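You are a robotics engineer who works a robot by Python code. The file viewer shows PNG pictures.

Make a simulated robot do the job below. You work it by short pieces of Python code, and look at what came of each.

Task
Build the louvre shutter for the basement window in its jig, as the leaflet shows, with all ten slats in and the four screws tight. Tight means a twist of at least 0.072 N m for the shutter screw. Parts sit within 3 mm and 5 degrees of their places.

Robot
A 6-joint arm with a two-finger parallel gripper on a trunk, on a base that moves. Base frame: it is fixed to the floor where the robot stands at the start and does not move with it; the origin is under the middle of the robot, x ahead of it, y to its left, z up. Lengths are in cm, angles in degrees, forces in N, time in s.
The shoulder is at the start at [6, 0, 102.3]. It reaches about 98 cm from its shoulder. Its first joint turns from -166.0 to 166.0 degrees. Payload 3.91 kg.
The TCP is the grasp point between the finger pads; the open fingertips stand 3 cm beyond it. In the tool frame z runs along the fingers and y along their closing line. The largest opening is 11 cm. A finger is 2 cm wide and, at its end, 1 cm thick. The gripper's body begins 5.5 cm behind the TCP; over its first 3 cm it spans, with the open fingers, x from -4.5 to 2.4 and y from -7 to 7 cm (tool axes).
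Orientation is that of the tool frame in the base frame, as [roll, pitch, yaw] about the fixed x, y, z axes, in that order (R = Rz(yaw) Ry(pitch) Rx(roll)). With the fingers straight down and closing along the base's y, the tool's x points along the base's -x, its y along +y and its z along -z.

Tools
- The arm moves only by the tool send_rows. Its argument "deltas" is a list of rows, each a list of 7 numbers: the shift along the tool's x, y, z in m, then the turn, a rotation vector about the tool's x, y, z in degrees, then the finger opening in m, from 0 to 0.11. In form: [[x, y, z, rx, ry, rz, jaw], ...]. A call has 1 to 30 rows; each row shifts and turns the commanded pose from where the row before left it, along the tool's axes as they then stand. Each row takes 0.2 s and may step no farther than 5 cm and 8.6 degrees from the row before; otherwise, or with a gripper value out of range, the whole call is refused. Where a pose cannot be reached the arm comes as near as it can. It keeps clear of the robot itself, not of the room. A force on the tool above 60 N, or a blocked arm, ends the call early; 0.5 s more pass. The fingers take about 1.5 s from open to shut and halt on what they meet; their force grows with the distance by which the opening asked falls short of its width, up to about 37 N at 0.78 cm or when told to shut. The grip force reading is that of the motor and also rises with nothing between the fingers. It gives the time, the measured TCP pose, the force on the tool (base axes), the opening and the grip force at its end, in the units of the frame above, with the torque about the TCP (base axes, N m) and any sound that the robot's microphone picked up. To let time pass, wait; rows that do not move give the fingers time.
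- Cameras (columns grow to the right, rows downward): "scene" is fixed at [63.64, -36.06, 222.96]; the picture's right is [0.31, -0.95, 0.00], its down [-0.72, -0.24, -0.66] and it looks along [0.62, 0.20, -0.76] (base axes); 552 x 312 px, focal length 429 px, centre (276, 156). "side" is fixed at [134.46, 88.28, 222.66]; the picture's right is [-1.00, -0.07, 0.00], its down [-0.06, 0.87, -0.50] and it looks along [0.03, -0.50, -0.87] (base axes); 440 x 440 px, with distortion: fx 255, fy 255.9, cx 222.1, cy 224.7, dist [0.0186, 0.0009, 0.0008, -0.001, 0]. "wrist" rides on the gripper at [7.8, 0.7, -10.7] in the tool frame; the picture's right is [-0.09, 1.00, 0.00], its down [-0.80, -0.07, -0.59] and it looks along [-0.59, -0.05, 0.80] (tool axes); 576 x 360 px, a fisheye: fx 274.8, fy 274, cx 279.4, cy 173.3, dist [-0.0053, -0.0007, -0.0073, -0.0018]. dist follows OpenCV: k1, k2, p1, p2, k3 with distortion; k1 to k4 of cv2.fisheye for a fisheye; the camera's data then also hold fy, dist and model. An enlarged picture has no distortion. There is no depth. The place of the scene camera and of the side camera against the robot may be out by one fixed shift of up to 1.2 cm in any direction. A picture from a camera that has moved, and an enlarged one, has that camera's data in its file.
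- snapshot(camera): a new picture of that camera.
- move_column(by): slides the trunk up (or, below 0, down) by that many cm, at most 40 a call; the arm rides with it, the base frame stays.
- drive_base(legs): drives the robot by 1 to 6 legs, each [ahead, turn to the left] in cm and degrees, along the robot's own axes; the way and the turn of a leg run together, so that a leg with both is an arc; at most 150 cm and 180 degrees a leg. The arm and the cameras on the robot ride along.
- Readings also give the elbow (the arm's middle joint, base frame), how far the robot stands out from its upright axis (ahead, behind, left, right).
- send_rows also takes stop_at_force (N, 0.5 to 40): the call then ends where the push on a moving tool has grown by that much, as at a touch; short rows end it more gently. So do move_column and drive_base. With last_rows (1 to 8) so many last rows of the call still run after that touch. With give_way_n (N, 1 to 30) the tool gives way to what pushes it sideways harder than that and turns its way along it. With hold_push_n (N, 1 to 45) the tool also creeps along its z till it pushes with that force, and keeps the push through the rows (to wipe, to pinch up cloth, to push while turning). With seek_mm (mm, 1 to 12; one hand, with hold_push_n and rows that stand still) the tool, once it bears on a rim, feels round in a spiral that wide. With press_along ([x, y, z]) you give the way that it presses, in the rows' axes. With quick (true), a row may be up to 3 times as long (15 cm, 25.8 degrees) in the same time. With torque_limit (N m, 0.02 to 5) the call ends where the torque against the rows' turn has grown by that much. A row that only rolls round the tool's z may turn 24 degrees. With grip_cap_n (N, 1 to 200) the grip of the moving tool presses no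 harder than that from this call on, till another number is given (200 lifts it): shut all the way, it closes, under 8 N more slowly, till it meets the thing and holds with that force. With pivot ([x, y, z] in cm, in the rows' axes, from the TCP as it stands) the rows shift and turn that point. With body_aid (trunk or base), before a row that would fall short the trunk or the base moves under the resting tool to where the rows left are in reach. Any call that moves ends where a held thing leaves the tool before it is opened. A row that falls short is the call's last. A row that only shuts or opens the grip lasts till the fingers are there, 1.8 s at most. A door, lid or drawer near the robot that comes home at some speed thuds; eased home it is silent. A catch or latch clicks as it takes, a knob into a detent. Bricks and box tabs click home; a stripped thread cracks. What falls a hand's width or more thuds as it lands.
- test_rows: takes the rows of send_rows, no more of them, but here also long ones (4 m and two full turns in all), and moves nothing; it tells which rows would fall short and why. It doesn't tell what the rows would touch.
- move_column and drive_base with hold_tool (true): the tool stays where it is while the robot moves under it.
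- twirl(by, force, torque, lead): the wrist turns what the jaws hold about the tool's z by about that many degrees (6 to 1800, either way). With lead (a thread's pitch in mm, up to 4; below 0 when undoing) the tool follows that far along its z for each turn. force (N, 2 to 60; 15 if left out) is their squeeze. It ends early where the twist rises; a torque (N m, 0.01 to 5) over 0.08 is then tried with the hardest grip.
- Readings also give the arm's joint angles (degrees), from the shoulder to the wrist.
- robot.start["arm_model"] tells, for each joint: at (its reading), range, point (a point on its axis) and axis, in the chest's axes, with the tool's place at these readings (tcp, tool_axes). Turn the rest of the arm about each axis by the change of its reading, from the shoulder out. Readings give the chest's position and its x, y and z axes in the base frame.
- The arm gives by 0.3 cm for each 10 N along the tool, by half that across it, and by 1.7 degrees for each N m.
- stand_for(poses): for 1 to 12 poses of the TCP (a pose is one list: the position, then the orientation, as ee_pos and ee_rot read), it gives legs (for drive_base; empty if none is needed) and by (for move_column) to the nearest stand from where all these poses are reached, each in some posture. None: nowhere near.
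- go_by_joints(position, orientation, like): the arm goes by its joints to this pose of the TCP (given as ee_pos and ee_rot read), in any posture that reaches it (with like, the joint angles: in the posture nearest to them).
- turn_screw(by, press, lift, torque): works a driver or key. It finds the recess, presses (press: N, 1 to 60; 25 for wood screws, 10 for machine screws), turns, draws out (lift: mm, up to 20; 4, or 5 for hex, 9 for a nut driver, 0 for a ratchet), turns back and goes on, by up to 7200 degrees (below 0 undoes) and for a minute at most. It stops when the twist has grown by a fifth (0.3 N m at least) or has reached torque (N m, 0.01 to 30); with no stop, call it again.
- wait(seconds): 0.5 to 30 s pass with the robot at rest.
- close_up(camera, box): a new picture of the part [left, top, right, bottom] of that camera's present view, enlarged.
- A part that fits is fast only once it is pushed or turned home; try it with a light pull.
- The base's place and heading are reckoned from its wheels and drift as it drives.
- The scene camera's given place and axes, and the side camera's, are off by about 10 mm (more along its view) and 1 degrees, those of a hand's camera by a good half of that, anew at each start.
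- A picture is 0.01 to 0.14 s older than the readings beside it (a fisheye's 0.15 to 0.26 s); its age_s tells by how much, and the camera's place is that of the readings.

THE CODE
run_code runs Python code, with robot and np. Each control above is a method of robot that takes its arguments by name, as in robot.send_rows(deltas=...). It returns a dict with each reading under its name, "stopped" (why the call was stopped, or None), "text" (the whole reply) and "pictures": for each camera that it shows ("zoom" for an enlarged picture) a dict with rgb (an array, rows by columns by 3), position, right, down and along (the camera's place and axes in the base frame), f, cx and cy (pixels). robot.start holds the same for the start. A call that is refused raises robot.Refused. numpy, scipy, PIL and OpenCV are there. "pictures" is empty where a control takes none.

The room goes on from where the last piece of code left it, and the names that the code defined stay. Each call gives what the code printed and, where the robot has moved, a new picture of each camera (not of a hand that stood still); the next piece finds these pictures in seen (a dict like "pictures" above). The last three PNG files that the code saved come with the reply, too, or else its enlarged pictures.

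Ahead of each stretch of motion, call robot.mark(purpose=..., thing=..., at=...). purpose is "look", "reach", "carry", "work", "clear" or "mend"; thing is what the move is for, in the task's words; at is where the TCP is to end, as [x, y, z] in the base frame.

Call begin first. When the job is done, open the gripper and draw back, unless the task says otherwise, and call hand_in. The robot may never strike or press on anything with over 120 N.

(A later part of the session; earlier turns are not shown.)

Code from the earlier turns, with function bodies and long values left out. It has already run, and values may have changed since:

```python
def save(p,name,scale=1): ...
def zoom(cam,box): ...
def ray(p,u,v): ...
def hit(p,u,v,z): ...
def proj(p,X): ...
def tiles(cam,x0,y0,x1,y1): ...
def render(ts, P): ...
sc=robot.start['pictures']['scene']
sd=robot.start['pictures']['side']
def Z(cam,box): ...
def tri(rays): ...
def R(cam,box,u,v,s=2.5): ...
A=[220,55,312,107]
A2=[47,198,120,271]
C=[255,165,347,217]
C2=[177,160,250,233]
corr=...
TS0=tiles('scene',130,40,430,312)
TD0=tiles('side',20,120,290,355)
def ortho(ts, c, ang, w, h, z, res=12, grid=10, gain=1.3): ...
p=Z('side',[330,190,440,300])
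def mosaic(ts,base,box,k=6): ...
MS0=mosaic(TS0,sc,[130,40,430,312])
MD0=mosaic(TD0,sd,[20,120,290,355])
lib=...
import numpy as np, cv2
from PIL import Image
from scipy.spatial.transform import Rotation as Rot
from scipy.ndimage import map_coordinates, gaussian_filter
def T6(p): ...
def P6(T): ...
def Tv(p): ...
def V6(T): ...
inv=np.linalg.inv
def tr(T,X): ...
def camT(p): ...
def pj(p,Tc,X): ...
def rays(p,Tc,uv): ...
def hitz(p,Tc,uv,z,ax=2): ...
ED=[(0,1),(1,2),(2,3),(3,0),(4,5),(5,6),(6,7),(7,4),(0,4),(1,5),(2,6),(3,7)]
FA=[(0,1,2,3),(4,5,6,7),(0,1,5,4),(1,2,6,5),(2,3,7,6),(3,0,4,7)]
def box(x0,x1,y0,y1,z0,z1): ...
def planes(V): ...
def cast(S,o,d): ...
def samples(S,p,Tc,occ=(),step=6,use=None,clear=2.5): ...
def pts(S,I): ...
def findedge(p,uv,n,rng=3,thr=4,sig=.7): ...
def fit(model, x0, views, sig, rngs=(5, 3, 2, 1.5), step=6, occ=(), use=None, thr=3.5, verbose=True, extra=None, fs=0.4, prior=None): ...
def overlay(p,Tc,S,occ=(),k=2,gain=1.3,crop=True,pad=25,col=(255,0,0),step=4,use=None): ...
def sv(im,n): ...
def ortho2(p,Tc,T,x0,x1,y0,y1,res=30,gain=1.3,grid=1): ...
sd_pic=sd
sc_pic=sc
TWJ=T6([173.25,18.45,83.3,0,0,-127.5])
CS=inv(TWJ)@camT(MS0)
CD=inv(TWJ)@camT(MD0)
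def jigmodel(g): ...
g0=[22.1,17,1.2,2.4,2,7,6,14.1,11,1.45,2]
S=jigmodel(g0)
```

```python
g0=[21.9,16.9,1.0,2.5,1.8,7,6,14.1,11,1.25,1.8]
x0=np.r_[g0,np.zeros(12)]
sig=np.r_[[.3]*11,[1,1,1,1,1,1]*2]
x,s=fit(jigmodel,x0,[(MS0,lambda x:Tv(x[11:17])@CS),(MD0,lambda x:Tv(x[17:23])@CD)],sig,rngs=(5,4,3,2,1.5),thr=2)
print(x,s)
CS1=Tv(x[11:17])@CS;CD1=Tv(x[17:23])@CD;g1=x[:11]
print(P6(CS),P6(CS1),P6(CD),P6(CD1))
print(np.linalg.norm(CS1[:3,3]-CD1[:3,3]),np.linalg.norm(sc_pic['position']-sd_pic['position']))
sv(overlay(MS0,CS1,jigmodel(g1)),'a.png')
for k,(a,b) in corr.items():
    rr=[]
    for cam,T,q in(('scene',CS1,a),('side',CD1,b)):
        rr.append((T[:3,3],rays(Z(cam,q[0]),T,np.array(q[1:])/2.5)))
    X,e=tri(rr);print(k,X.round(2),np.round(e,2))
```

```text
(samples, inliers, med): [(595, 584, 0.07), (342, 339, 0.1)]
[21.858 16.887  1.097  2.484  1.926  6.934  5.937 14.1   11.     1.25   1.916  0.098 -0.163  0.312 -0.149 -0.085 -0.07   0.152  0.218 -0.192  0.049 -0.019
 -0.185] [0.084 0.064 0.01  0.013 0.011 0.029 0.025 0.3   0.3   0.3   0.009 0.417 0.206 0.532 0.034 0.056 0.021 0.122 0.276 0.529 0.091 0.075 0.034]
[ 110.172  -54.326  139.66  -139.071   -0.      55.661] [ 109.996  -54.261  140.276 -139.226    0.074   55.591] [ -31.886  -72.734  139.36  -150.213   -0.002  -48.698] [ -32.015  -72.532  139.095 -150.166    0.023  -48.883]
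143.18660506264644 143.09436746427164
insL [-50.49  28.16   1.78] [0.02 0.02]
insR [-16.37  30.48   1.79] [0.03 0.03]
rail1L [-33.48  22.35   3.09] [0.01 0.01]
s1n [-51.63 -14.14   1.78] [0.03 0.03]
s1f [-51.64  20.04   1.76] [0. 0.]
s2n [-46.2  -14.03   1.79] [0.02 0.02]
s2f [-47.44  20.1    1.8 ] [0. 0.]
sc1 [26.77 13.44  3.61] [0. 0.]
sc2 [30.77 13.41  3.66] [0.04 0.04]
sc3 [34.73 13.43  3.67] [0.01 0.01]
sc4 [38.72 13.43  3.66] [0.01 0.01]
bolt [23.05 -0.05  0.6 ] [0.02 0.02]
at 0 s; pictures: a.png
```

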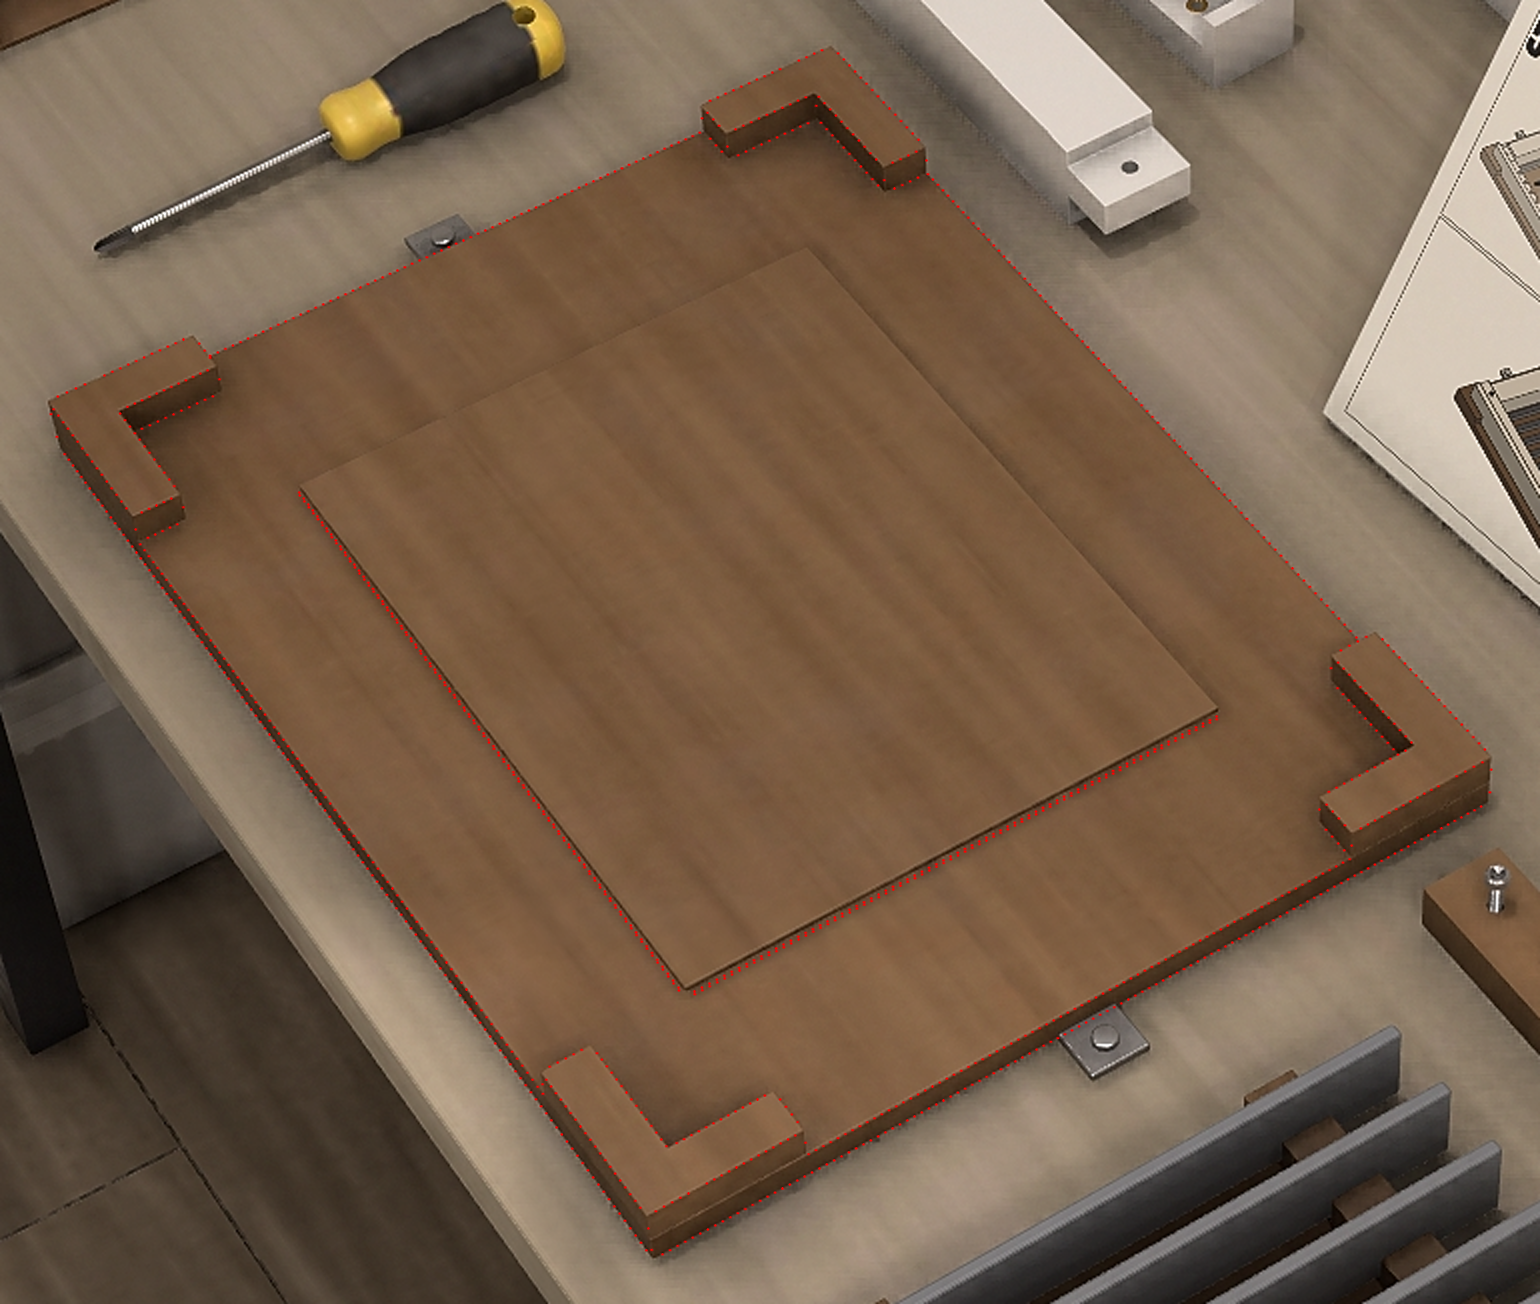

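```python
A3=[220,82,312,134]
def TR(a,b):
    rr=[(T[:3,3],rays(Z(cam,q[0]),T,np.array(q[1:])/2.5)) for cam,T,q in(('scene',CS1,a),('side',CD1,b))]
    X,e=tri(rr);return X.round(2),round(e[0],2)
for n,a,b in [('wall R out',(A3,919,287),(A2,984,278)),('wall R in',(A3,886,305),(A2,1007,296)),('wall L out',(A,201,85),(A2,151,1008)),('wall L in',(A,170,99),(A2,175,1030)),
 ('endwall R',(A3,822,360),(A2,1058,339)),('endwall R2',(A3,806,345),(A2,1045,349)),('ledge R',(A3,725,279),(A2,961,420)),('ledge L',(A,190,215),(A2,338,978)),('floor R',(A3,729,316),(A2,976,438)),
 ('far wall L',(A,506,51),(A2,113,764)),('far wall L2',(A,541,37),(A2,94,747)),('far endwall',(A,603,29),(A2,68,716)),('far R',(A,1207,671),(A2,951,103)),
 ('rail tenon',(A3,329,60),(A2,693,774)),('rail tenon2',(A3,226,105),(A2,757,834)),('rail top',(A3,371,85),(A2,741,718)),('rail top2',(A3,265,131),(A2,806,779)),
 ('slat1 far',(C,521,365),(C2,247,546)),('slat10 near',([250,225,342,277],398,662),(C2,1029,483)),('slat10 far',([250,225,342,277],1200,155),(C2,629,209))]:
    print(n,*TR(a,b))
Tz=lambda z:T6([0,0,z,0,0,0])
sv(np.vstack([ortho2(MS0,CS1,Tz(3.5),-56,-10,24,48,35),ortho2(MD0,CD1,Tz(3.5),-56,-10,24,48,35)]),'a.png')
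```

```text
wall R out [-13.79  33.32   4.08] 0.01
wall R in [-13.7   31.97   4.05] 0.04
wall L out [-53.4   30.61   4.12] 0.03
wall L in [-53.3   29.27   4.1 ] 0.09
endwall R [-13.48  29.38   3.22] 0.05
endwall R2 [-14.15  29.23   3.43] 0.05
ledge R [-18.41  29.1    3.22] 0.06
ledge L [-48.3   27.07   3.33] 0.05
floor R [-18.36  29.18   1.62] 0.04
far wall L [-48.97  40.36   4.24] 0.05
far wall L2 [-49.11  41.82   4.05] 0.04
far endwall [-49.16  44.41   3.28] 0.04
far R [-9.41 41.35  4.15] 0.02
rail tenon [-34.72  24.3    3.06] 0.04
rail tenon2 [-34.59  20.29   3.16] 0.05
rail top [-32.1   24.36   3.81] 0.03
rail top2 [-32.    20.28   3.91] 0.04
slat1 far [30.16  6.73  3.77] 0.04
slat10 near [ 55.11 -16.69   3.76] 0.04
slat10 far [55.23  6.75  3.85] 0.01
at 0 s; pictures: a.png
```

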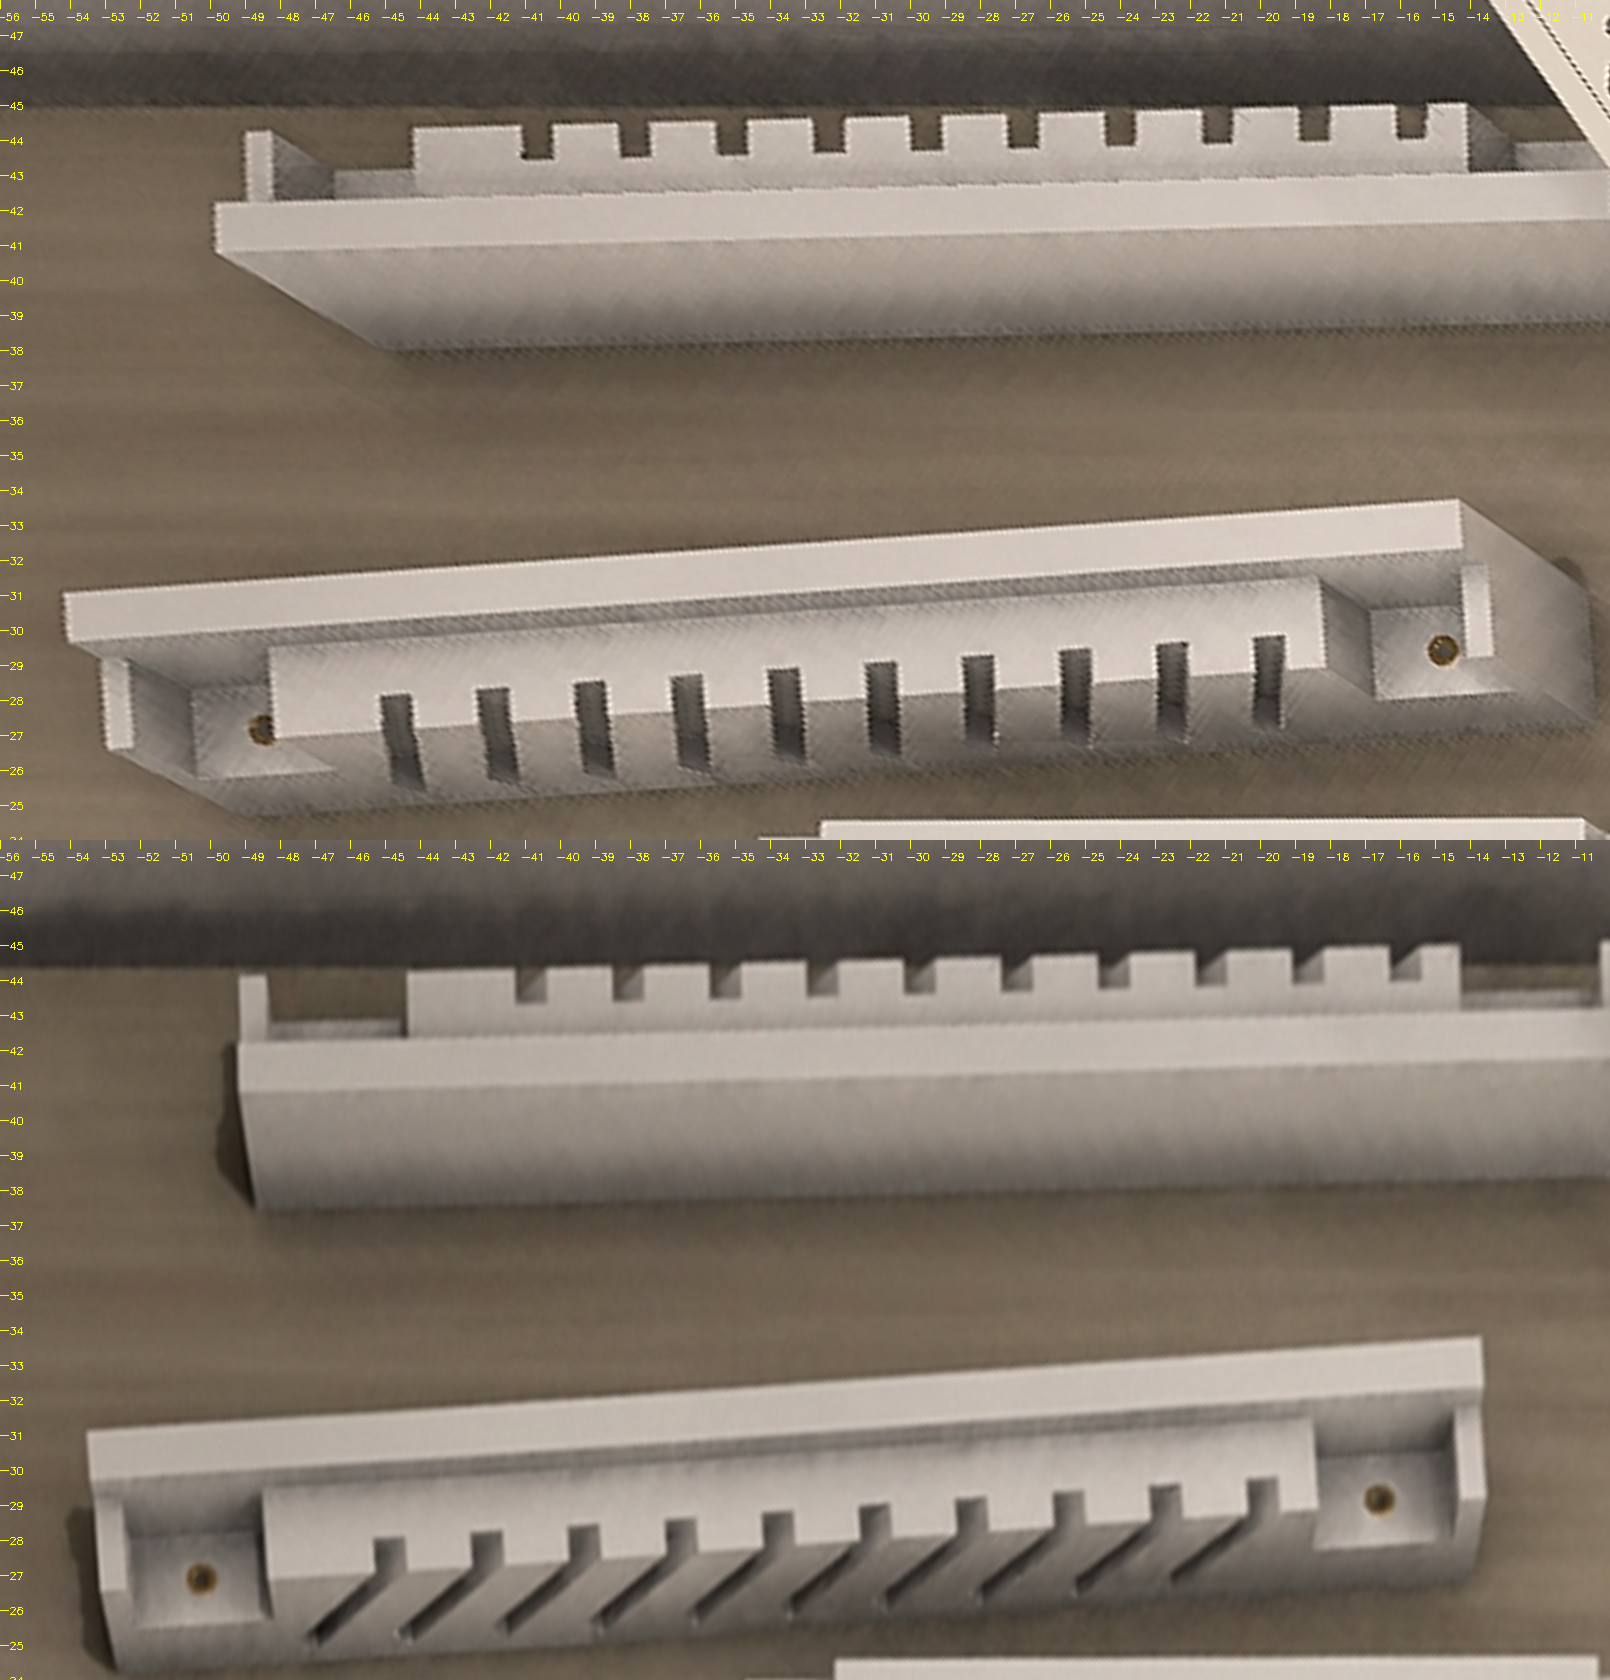

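```python
Z0=0.1
def stilemodel(g,s):
    L,W,H,hl,hp,ww,p0,p1,x0,pit,sw,sdp,al,zb=g[:14]
    # frame: x along, y=0 at inner face, +y*s outward, z=0 bottom
    S=[box(-L,L,W-ww,W,0,H),box(-L,-p1,0,W-ww,0,hl),box(p1,L,0,W-ww,0,hl),box(-p1,-p0,0,W-ww,0,hp),box(p0,p1,0,W-ww,0,hp),box(-p0,p0,sdp,W-ww,0,hl),box(-p0,p0,0,sdp,0,zb)]
    dx=(hl-zb)/np.tan(np.radians(al))
    for k in range(11):
        a=x0+(k-1)*pit+sw/2;b=x0+k*pit-sw/2;a0=a-dx;b0=b-dx
        if k==0:a=a0=-p0
        if k==10:b=b0=p0
        S.append(np.array([[a0,0,zb],[b0,0,zb],[b0,sdp,zb],[a0,sdp,zb],[a,0,hl],[b,0,hl],[b,sdp,hl],[a,sdp,hl]]))
    return [V*[1,s,1] for V in S]
gs=np.array([19.85,4,4,3.2,1.6,1.38,15.0,19.1,-11.45,2.78,.88,.95,45,.6])
def place(S,T): return [tr(T,V) for V in S]
def m2(x): return place(stilemodel(x,1),T6([x[14],x[15],x[20],0,0,x[16]]))+place(stilemodel(x,-1),T6([x[17],x[18],x[20],0,0,x[19]]))
x0=np.r_[gs,-33.33,28.02,3.92,-29.25,44.83,1.35,Z0]
V0=[(MS0,CS1),(MD0,CD1)]
x,s=fit(m2,x0,V0,[.2]*12+[3,0]+[.3,.3,.5]*2+[.1],rngs=(4,3,2,1.5),step=4,thr=2)
print(x,s);gs=x[:14].copy();xst=x.copy()
sv(overlay(MS0,CS1,m2(x),k=3),'a.png');sv(overlay(MD0,CD1,m2(x),k=3),'b.png')
TA0=T6([x[14],x[15],x[20],0,0,x[16]]);TB0=T6([x[17],x[18],x[20],0,0,x[19]])
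F=TA0@T6([0,0,0,90,0,0])
sv(np.vstack([ortho2(M,Cc,F,a,a+20,-.5,4.5,80,grid=.5) for a in(-20,0) for M,Cc in V0]),'c.png')
```

```text
(samples, inliers, med): [(969, 875, 0.21), (1110, 994, 0.27)]
[ 19.875   3.988   4.088   3.311   1.715   1.404  15.061  19.125 -11.51    2.78    0.895   0.99   44.442   0.6   -33.352  28.049   3.863 -29.347  44.836
   1.402  -0.029] [0.006 0.005 0.007 0.008 0.011 0.004 0.01  0.013 0.011 0.002 0.011 0.009 0.205 0.    0.007 0.006 0.011 0.008 0.008 0.013 0.01 ]
at 0 s; pictures: a.png, b.png, c.png
```

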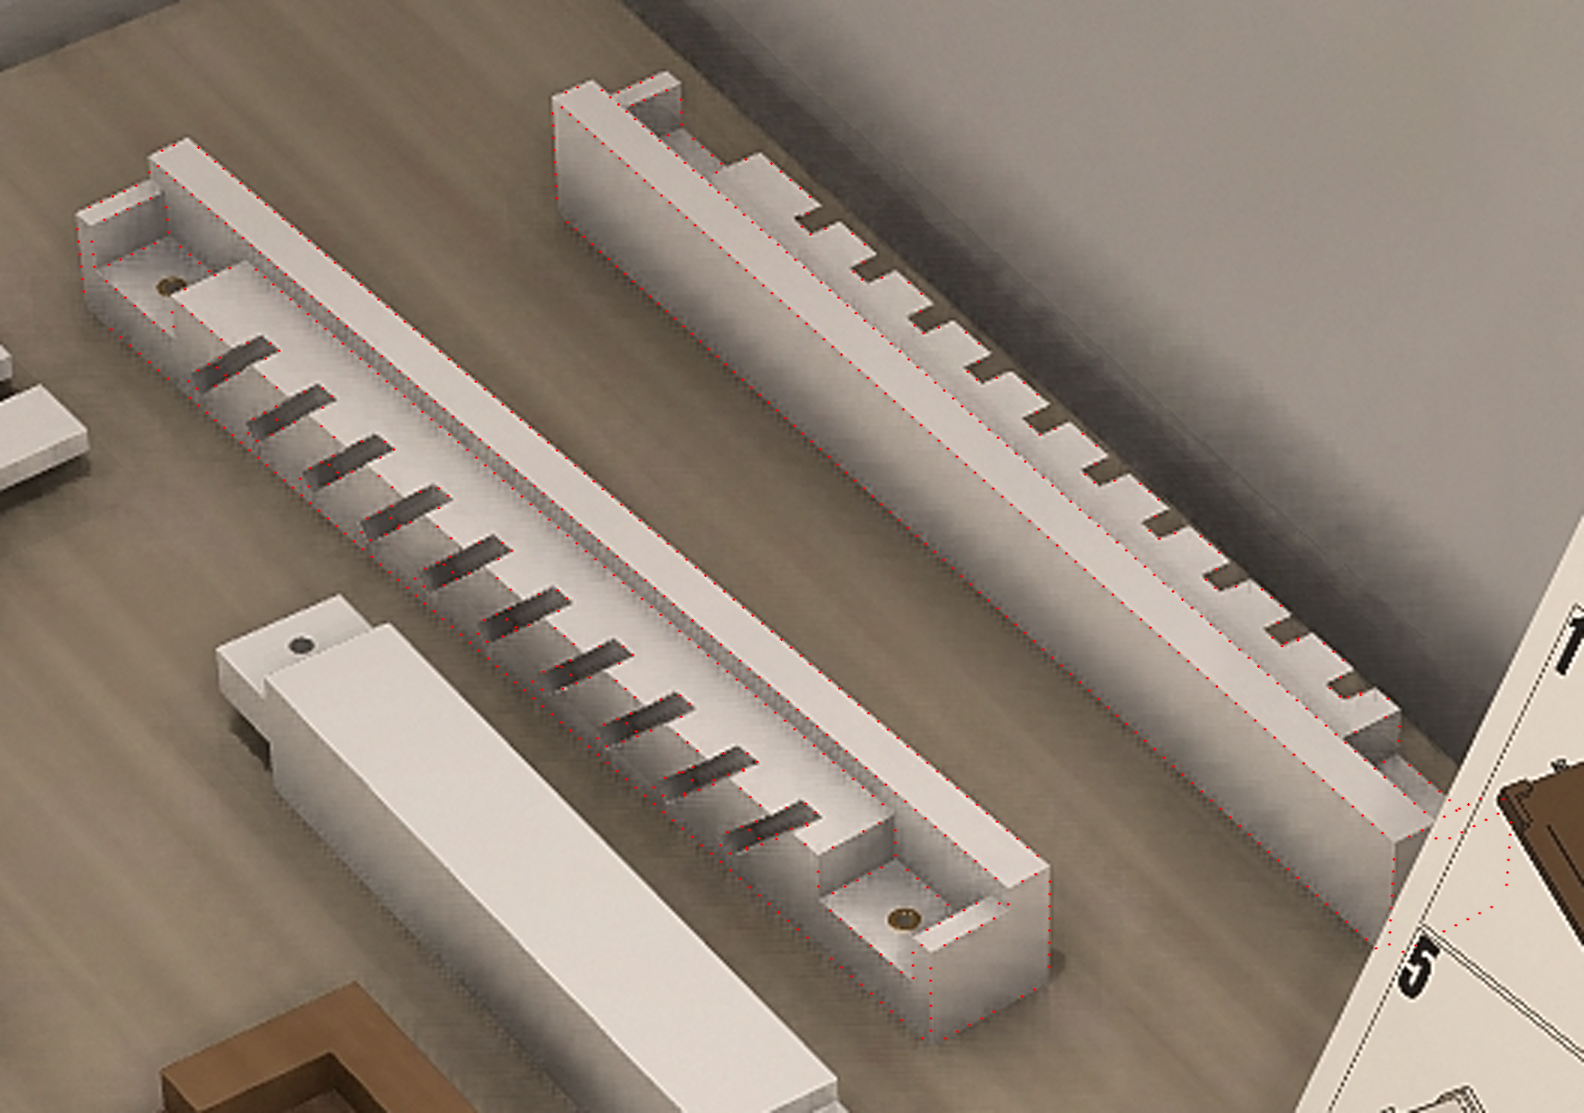

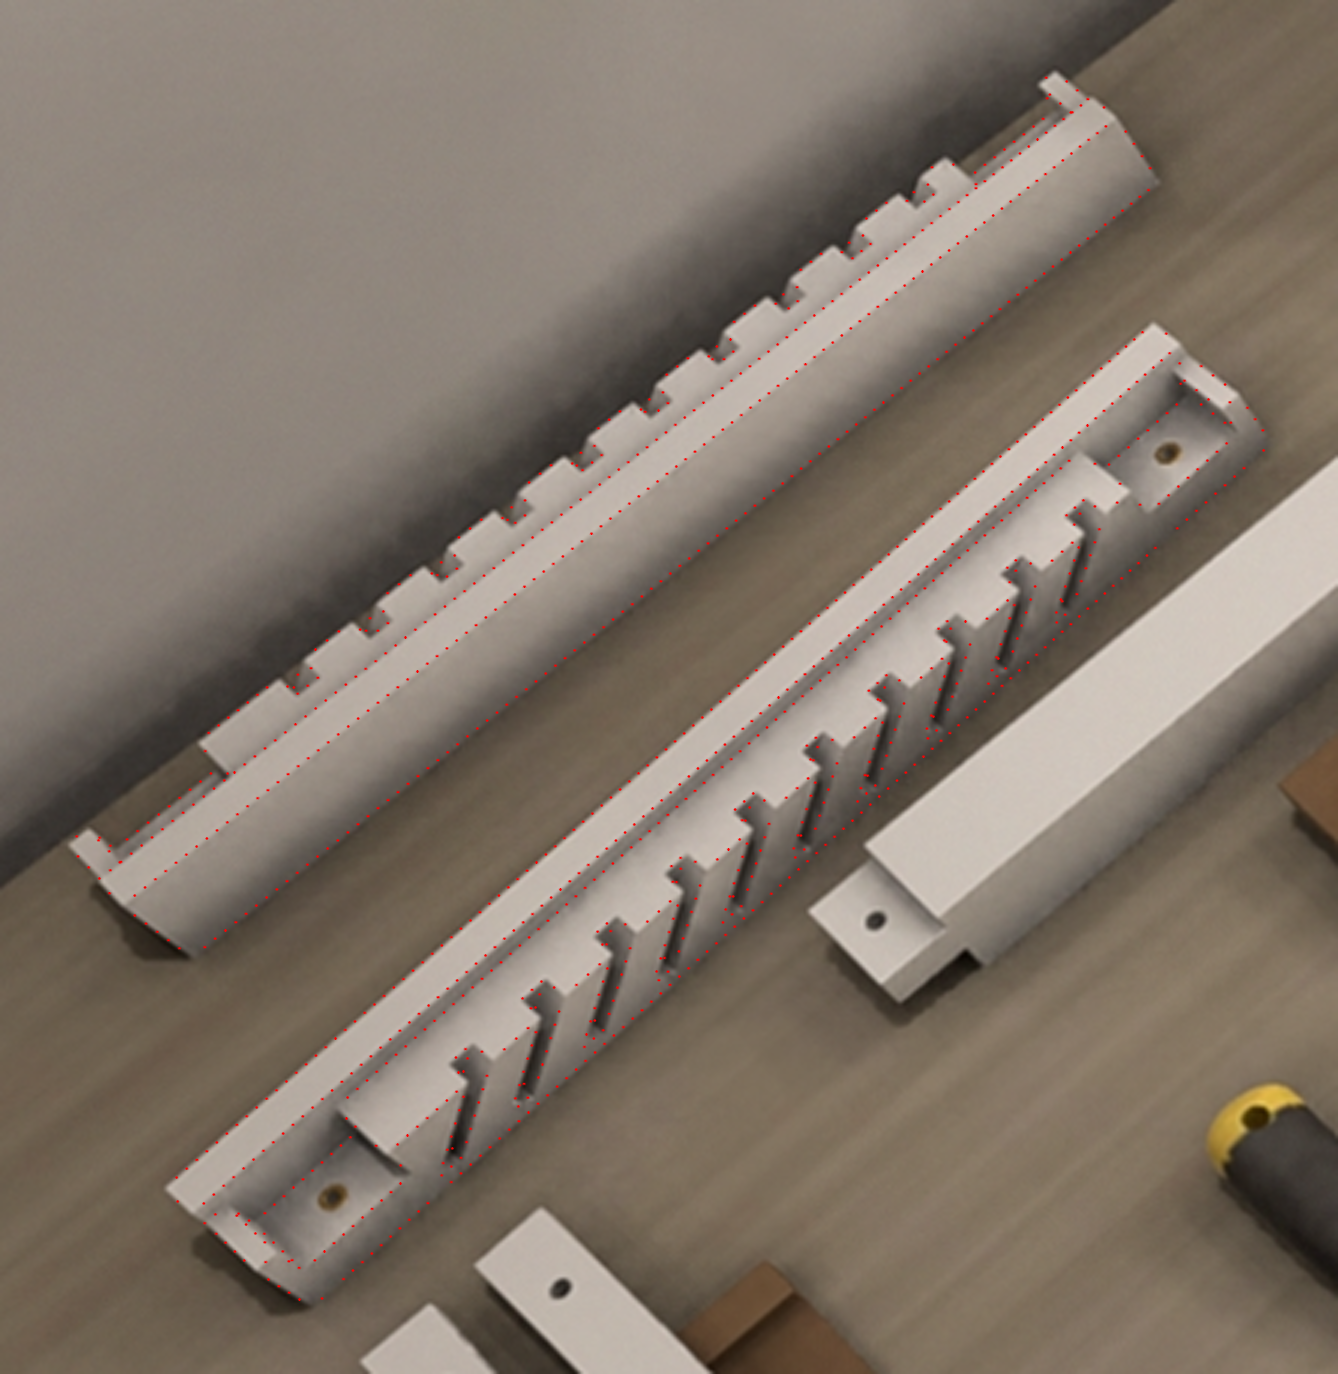

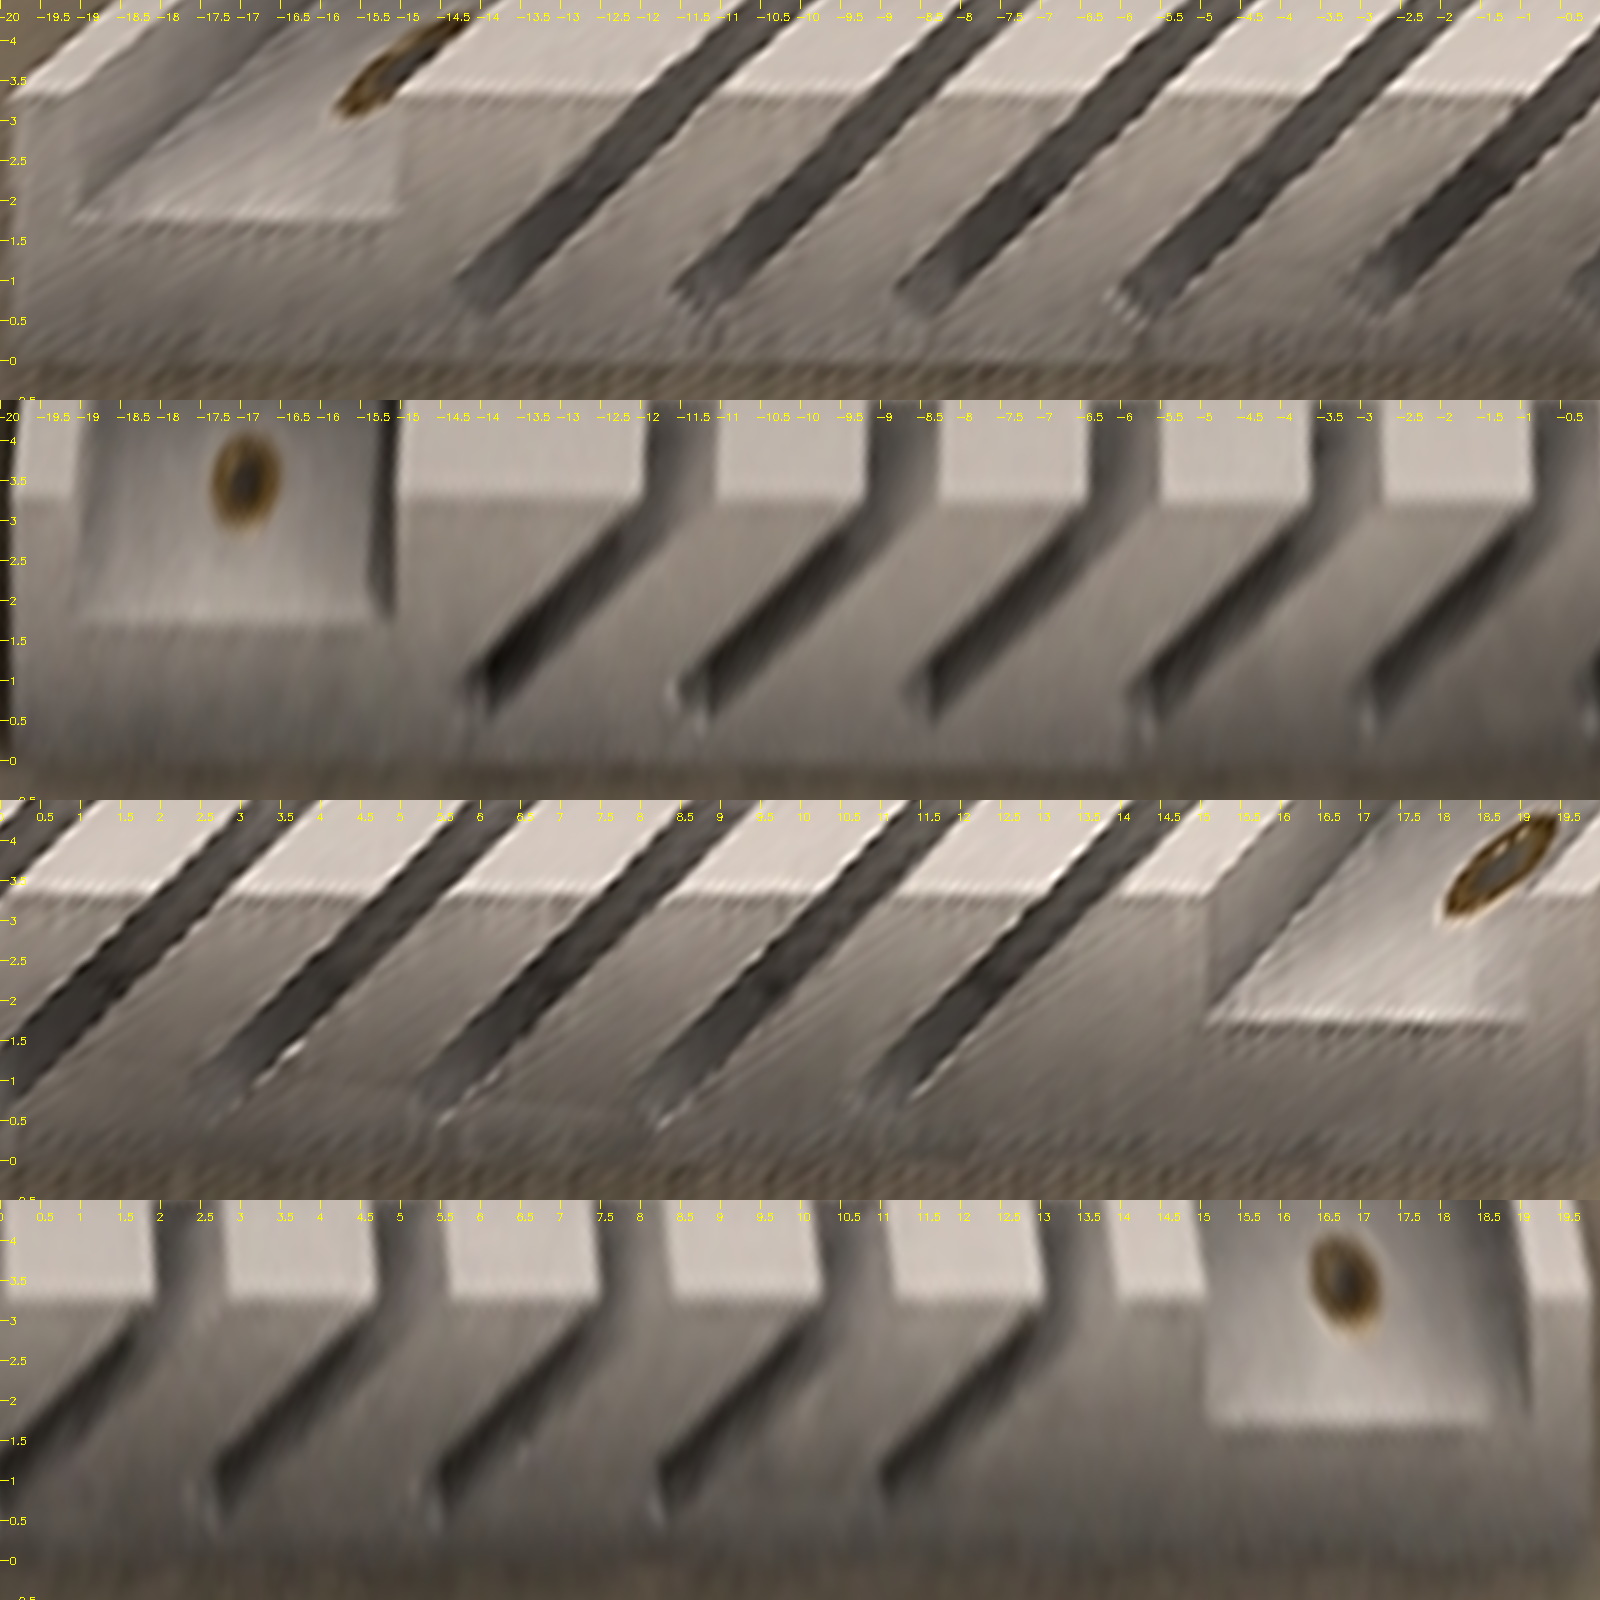

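```python
exec(lib.replace(',11,col,-1',',16,col,-1'))
lib=lib.replace(',11,col,-1',',16,col,-1')
def railmodel(g):
    Lb,Lt,w,H,t0,t1=g[:6]
    return [box(-Lb,Lb,-w,w,0,H),box(-Lt,-Lb,-w,w,t0,t1),box(Lb,Lt,-w,w,t0,t1)]
def cbox(g): return [box(-g[0],g[0],-g[1],g[1],0,g[2])]
def mr(x): return place(railmodel(x),T6([x[6],x[7],Z0,0,0,x[8]]))
x,s=fit(mr,[11,13.5,2,3.8,1.4,3.0,-21.1,22.4,.3],V0,[.2]*6+[.4,.4,1],rngs=(5,4,3,2,1.5),step=4,thr=2);print(x,s);xr=x
im1=overlay(MS0,CS1,mr(x),k=3)
def ms(x): return place(cbox(x),T6([x[4],x[5],x[3],0,0,x[6]]))+place(cbox(x),T6([x[7],x[8],x[3],0,0,x[9]]))
x,s=fit(ms,[19.88,1.28,.8,1.0,-51.635,2.95,90,-46.82,3.03,92.08],V0,[.2]*4+[.3,.3,.5]*2,rngs=(4,3,2,1.5),step=4,thr=2);print(x,s);xs=x
im2=overlay(MS0,CS1,ms(x),k=2)
def msl(x):
    S=[]
    for k in range(10): S+=place(cbox(x),T6([x[4+3*k],x[5+3*k],x[3],0,0,x[6+3*k]]))
    return S
x0=np.r_[11.8,.25,3.4,.4,np.ravel([[30.15+2.787*k,-4.97,90] for k in range(10)])]
x,s=fit(msl,x0,V0,[.2]*4+[.2,.2,.5]*10,rngs=(3,2,1.5),step=5,thr=2);print(x[:4],s[:4]);print(x[4:].reshape(-1,3));xsl=x
sv(im1,'a.png');sv(im2,'b.png');sv(overlay(MS0,CS1,msl(x),k=2.5),'c.png')
```

```text
(samples, inliers, med): [(252, 234, 0.14), (223, 191, 0.09)]
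[ 10.862  13.469   1.988   3.797   1.487   2.982 -21.264  22.369   0.237] [0.009 0.008 0.003 0.011 0.018 0.012 0.008 0.006 0.023]
  (samples, inliers, med): [(701, 701, 0.03), (229, 229, 0.04)]
[ 19.852   1.264   0.733   0.99  -51.661   2.959  90.004 -46.844   3.067  92.072] [0.008 0.003 0.005 0.007 0.005 0.011 0.013 0.005 0.01  0.013]
  (samples, inliers, med): [(2278, 1794, 0.09), (1052, 942, 0.08)]
[11.783  0.267  3.232  0.545] [0.004 0.001 0.007 0.007]
[[30.235 -4.996 90.009]
 [33.017 -4.996 90.026]
 [35.799 -4.993 90.022]
 [38.581 -4.997 90.018]
 [41.363 -5.008 90.018]
 [44.146 -5.    90.025]
 [46.927 -5.005 90.026]
 [49.708 -5.011 90.029]
 [52.49  -4.996 90.03 ]
 [55.269 -5.009 90.025]]
at 0 s; pictures: a.png, b.png, c.png
```

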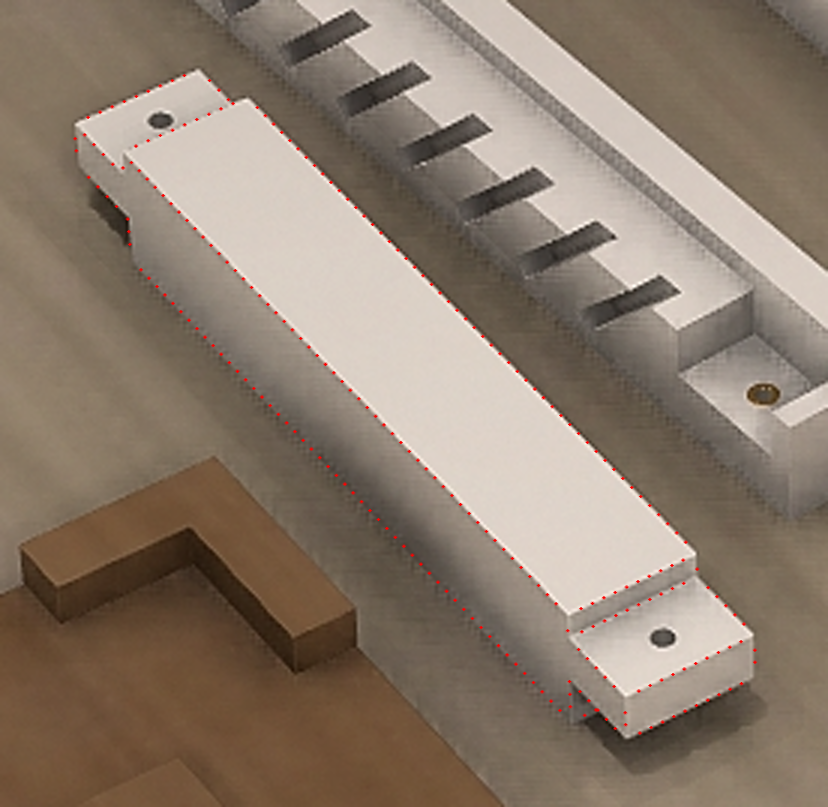

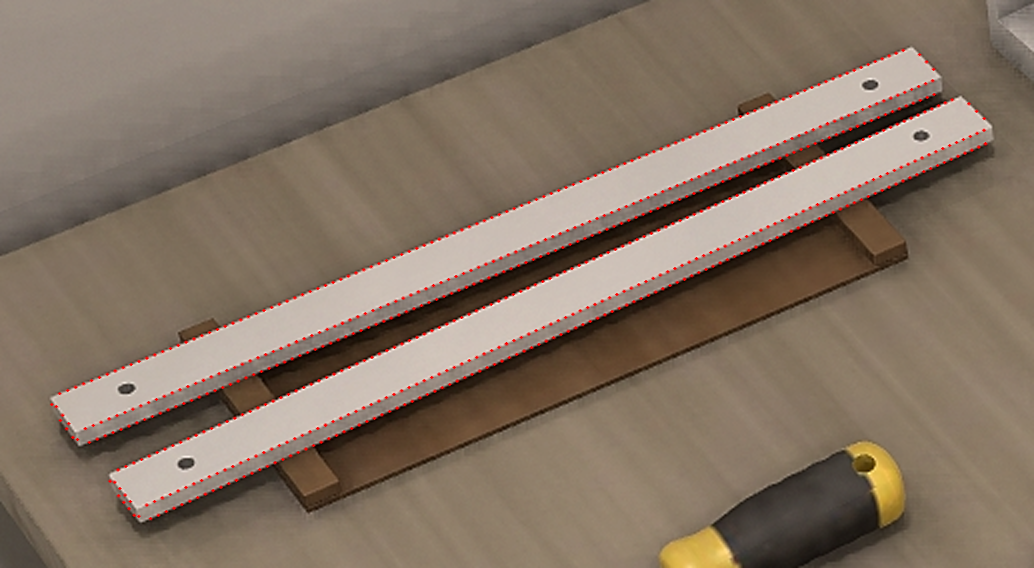

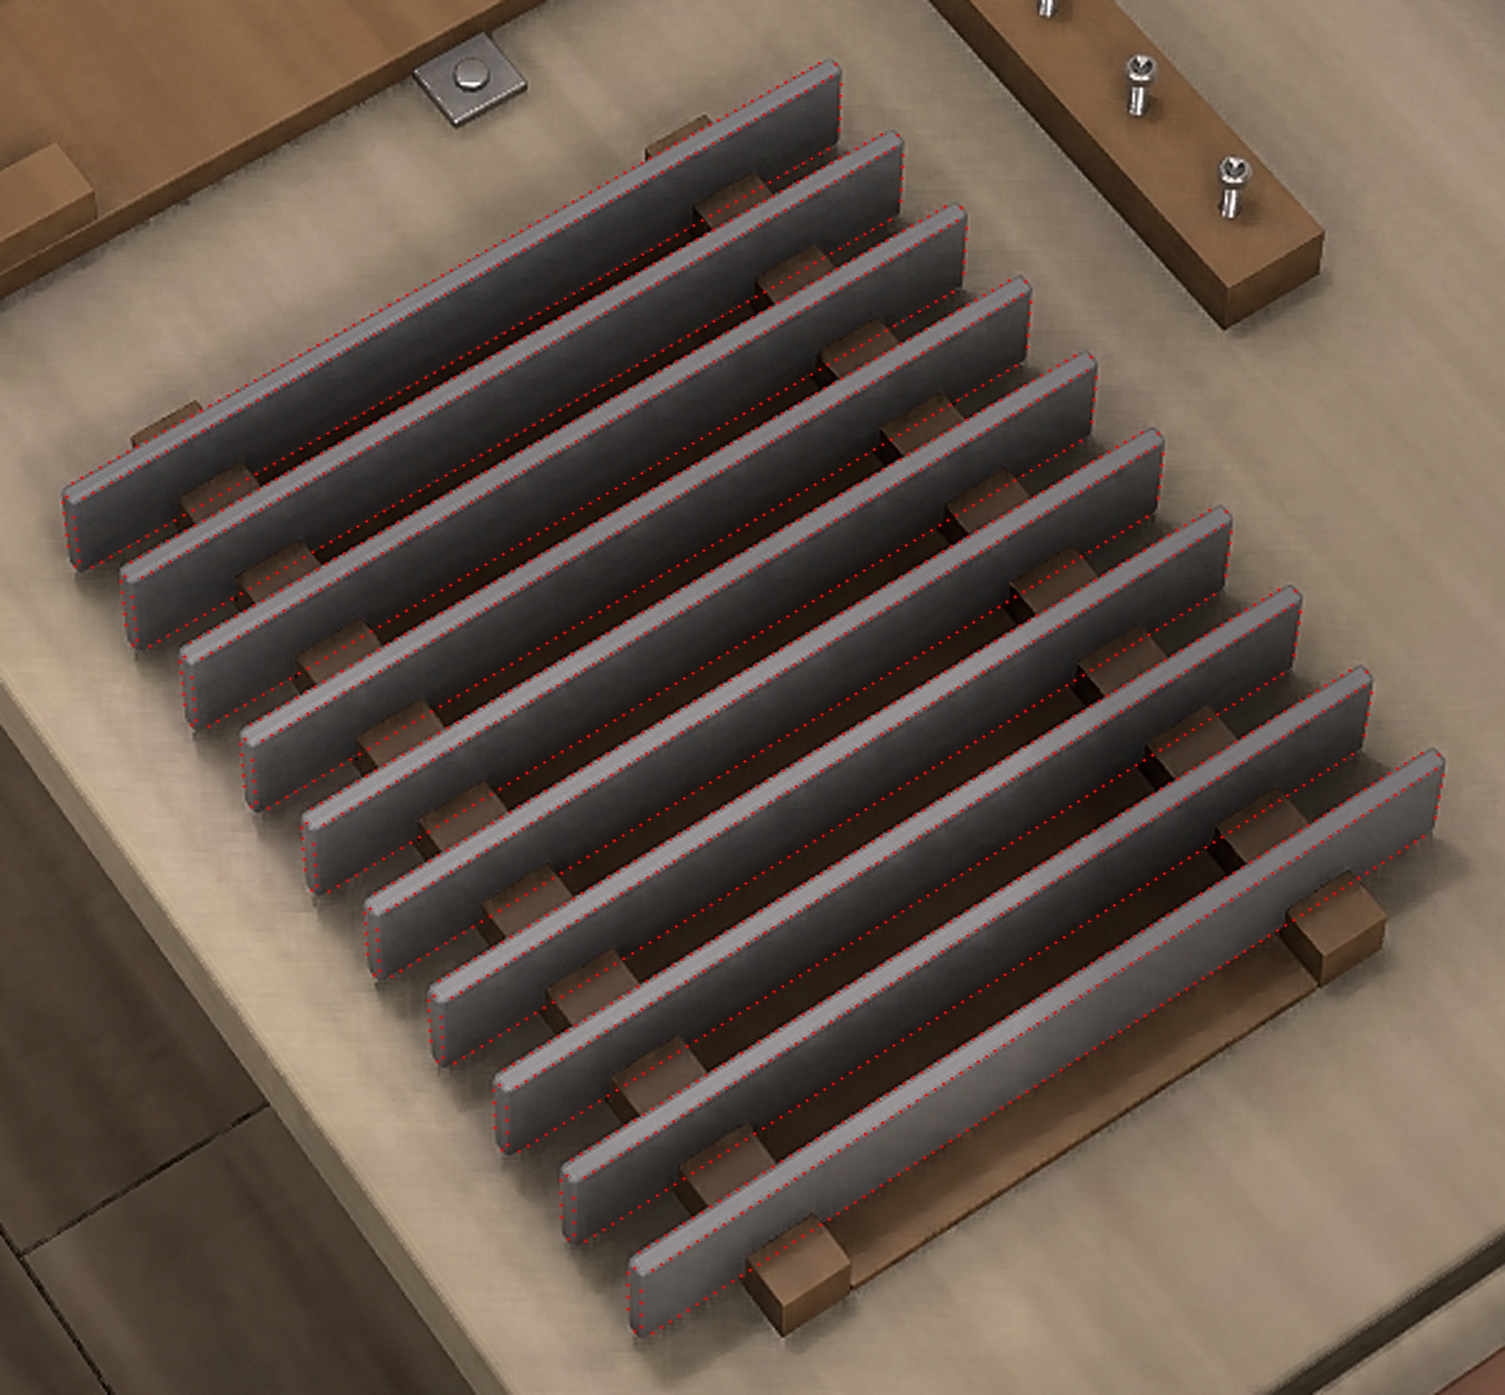

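```python
I,uv,n=samples(mr(xr),MS0,CS1,step=4,clear=0)
import collections
print(collections.Counter([tuple(i[:3].astype(int).tolist()) for i in I]))
k=1.0065
def resc(T): 
    T=T.copy();T[2,3]-=0.085;T[:3,3]*=k;return T
CS2=resc(CS1);CD2=resc(CD1)
gj=np.array([22,17,1.0,2.4,1.94,7,6,14.0,11,1.2,1.94])
gs=np.array([20,4,4,3.2,1.6,1.4,15.15,19.25,-11.6,2.8,.92,1.0,45,.6])
gr=np.array([10.94,13.56,2,3.8,1.4,3.0]);gp=np.array([20,1.28,.8]);gl=np.array([11.87,.27,3.3])
def big(x):
    S=jigmodel(x[12:23])
    S+=place(stilemodel(x[23:37],1),T6([x[37],x[38],0,0,0,x[39]]))+place(stilemodel(x[23:37],-1),T6([x[40],x[41],0,0,0,x[42]]))
    S+=place(railmodel(x[43:49]),T6([x[49],x[50],0,0,0,x[51]]))+place(railmodel(x[43:49]),T6([x[52],x[53],0,0,0,x[54]]))
    S+=place(cbox(x[55:58]),T6([x[59],x[60],x[58],0,0,x[61]]))+place(cbox(x[55:58]),T6([x[62],x[63],x[58],0,0,x[64]]))
    for j in range(10): S+=place(cbox(x[65:68]),T6([x[69]+j*x[71],x[70],x[68],0,0,x[72]]))
    return S
r2=lambda T,M,uv: hitz(M,T,uv,3.0)
# second rail from its two holes in the side picture
sv(np.hstack([ortho2(MS0,CS2,Tz(3.0),52,64,16,48,30),ortho2(MD0,CD2,Tz(3.0),52,64,16,48,30)]),'a.png')
sv(overlay(MS0,CS1,mr(xr),k=6),'b.png')
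```

```text
Counter({(0, 4, 5): 52, (0, 0, 1): 51, (0, 6, 7): 51, (0, 5, 6): 10, (2, 1, 2): 10, (2, 5, 6): 10, (2, 7, 4): 10, (0, 7, 4): 9, (1, 7, 4): 9, (2, 0, 1): 5, (2, 4, 5): 5, (2, 6, 7): 5, (0, 0, 4): 4, (0, 1, 5): 4, (1, 0, 1): 4, (1, 4, 5): 4, (1, 6, 7): 3, (0, 1, 2): 2, (1, 0, 4): 2, (2, 1, 5): 2, (2, 2, 6): 2, (0, 2, 6): 1})
at 0 s; pictures: a.png, b.png
```

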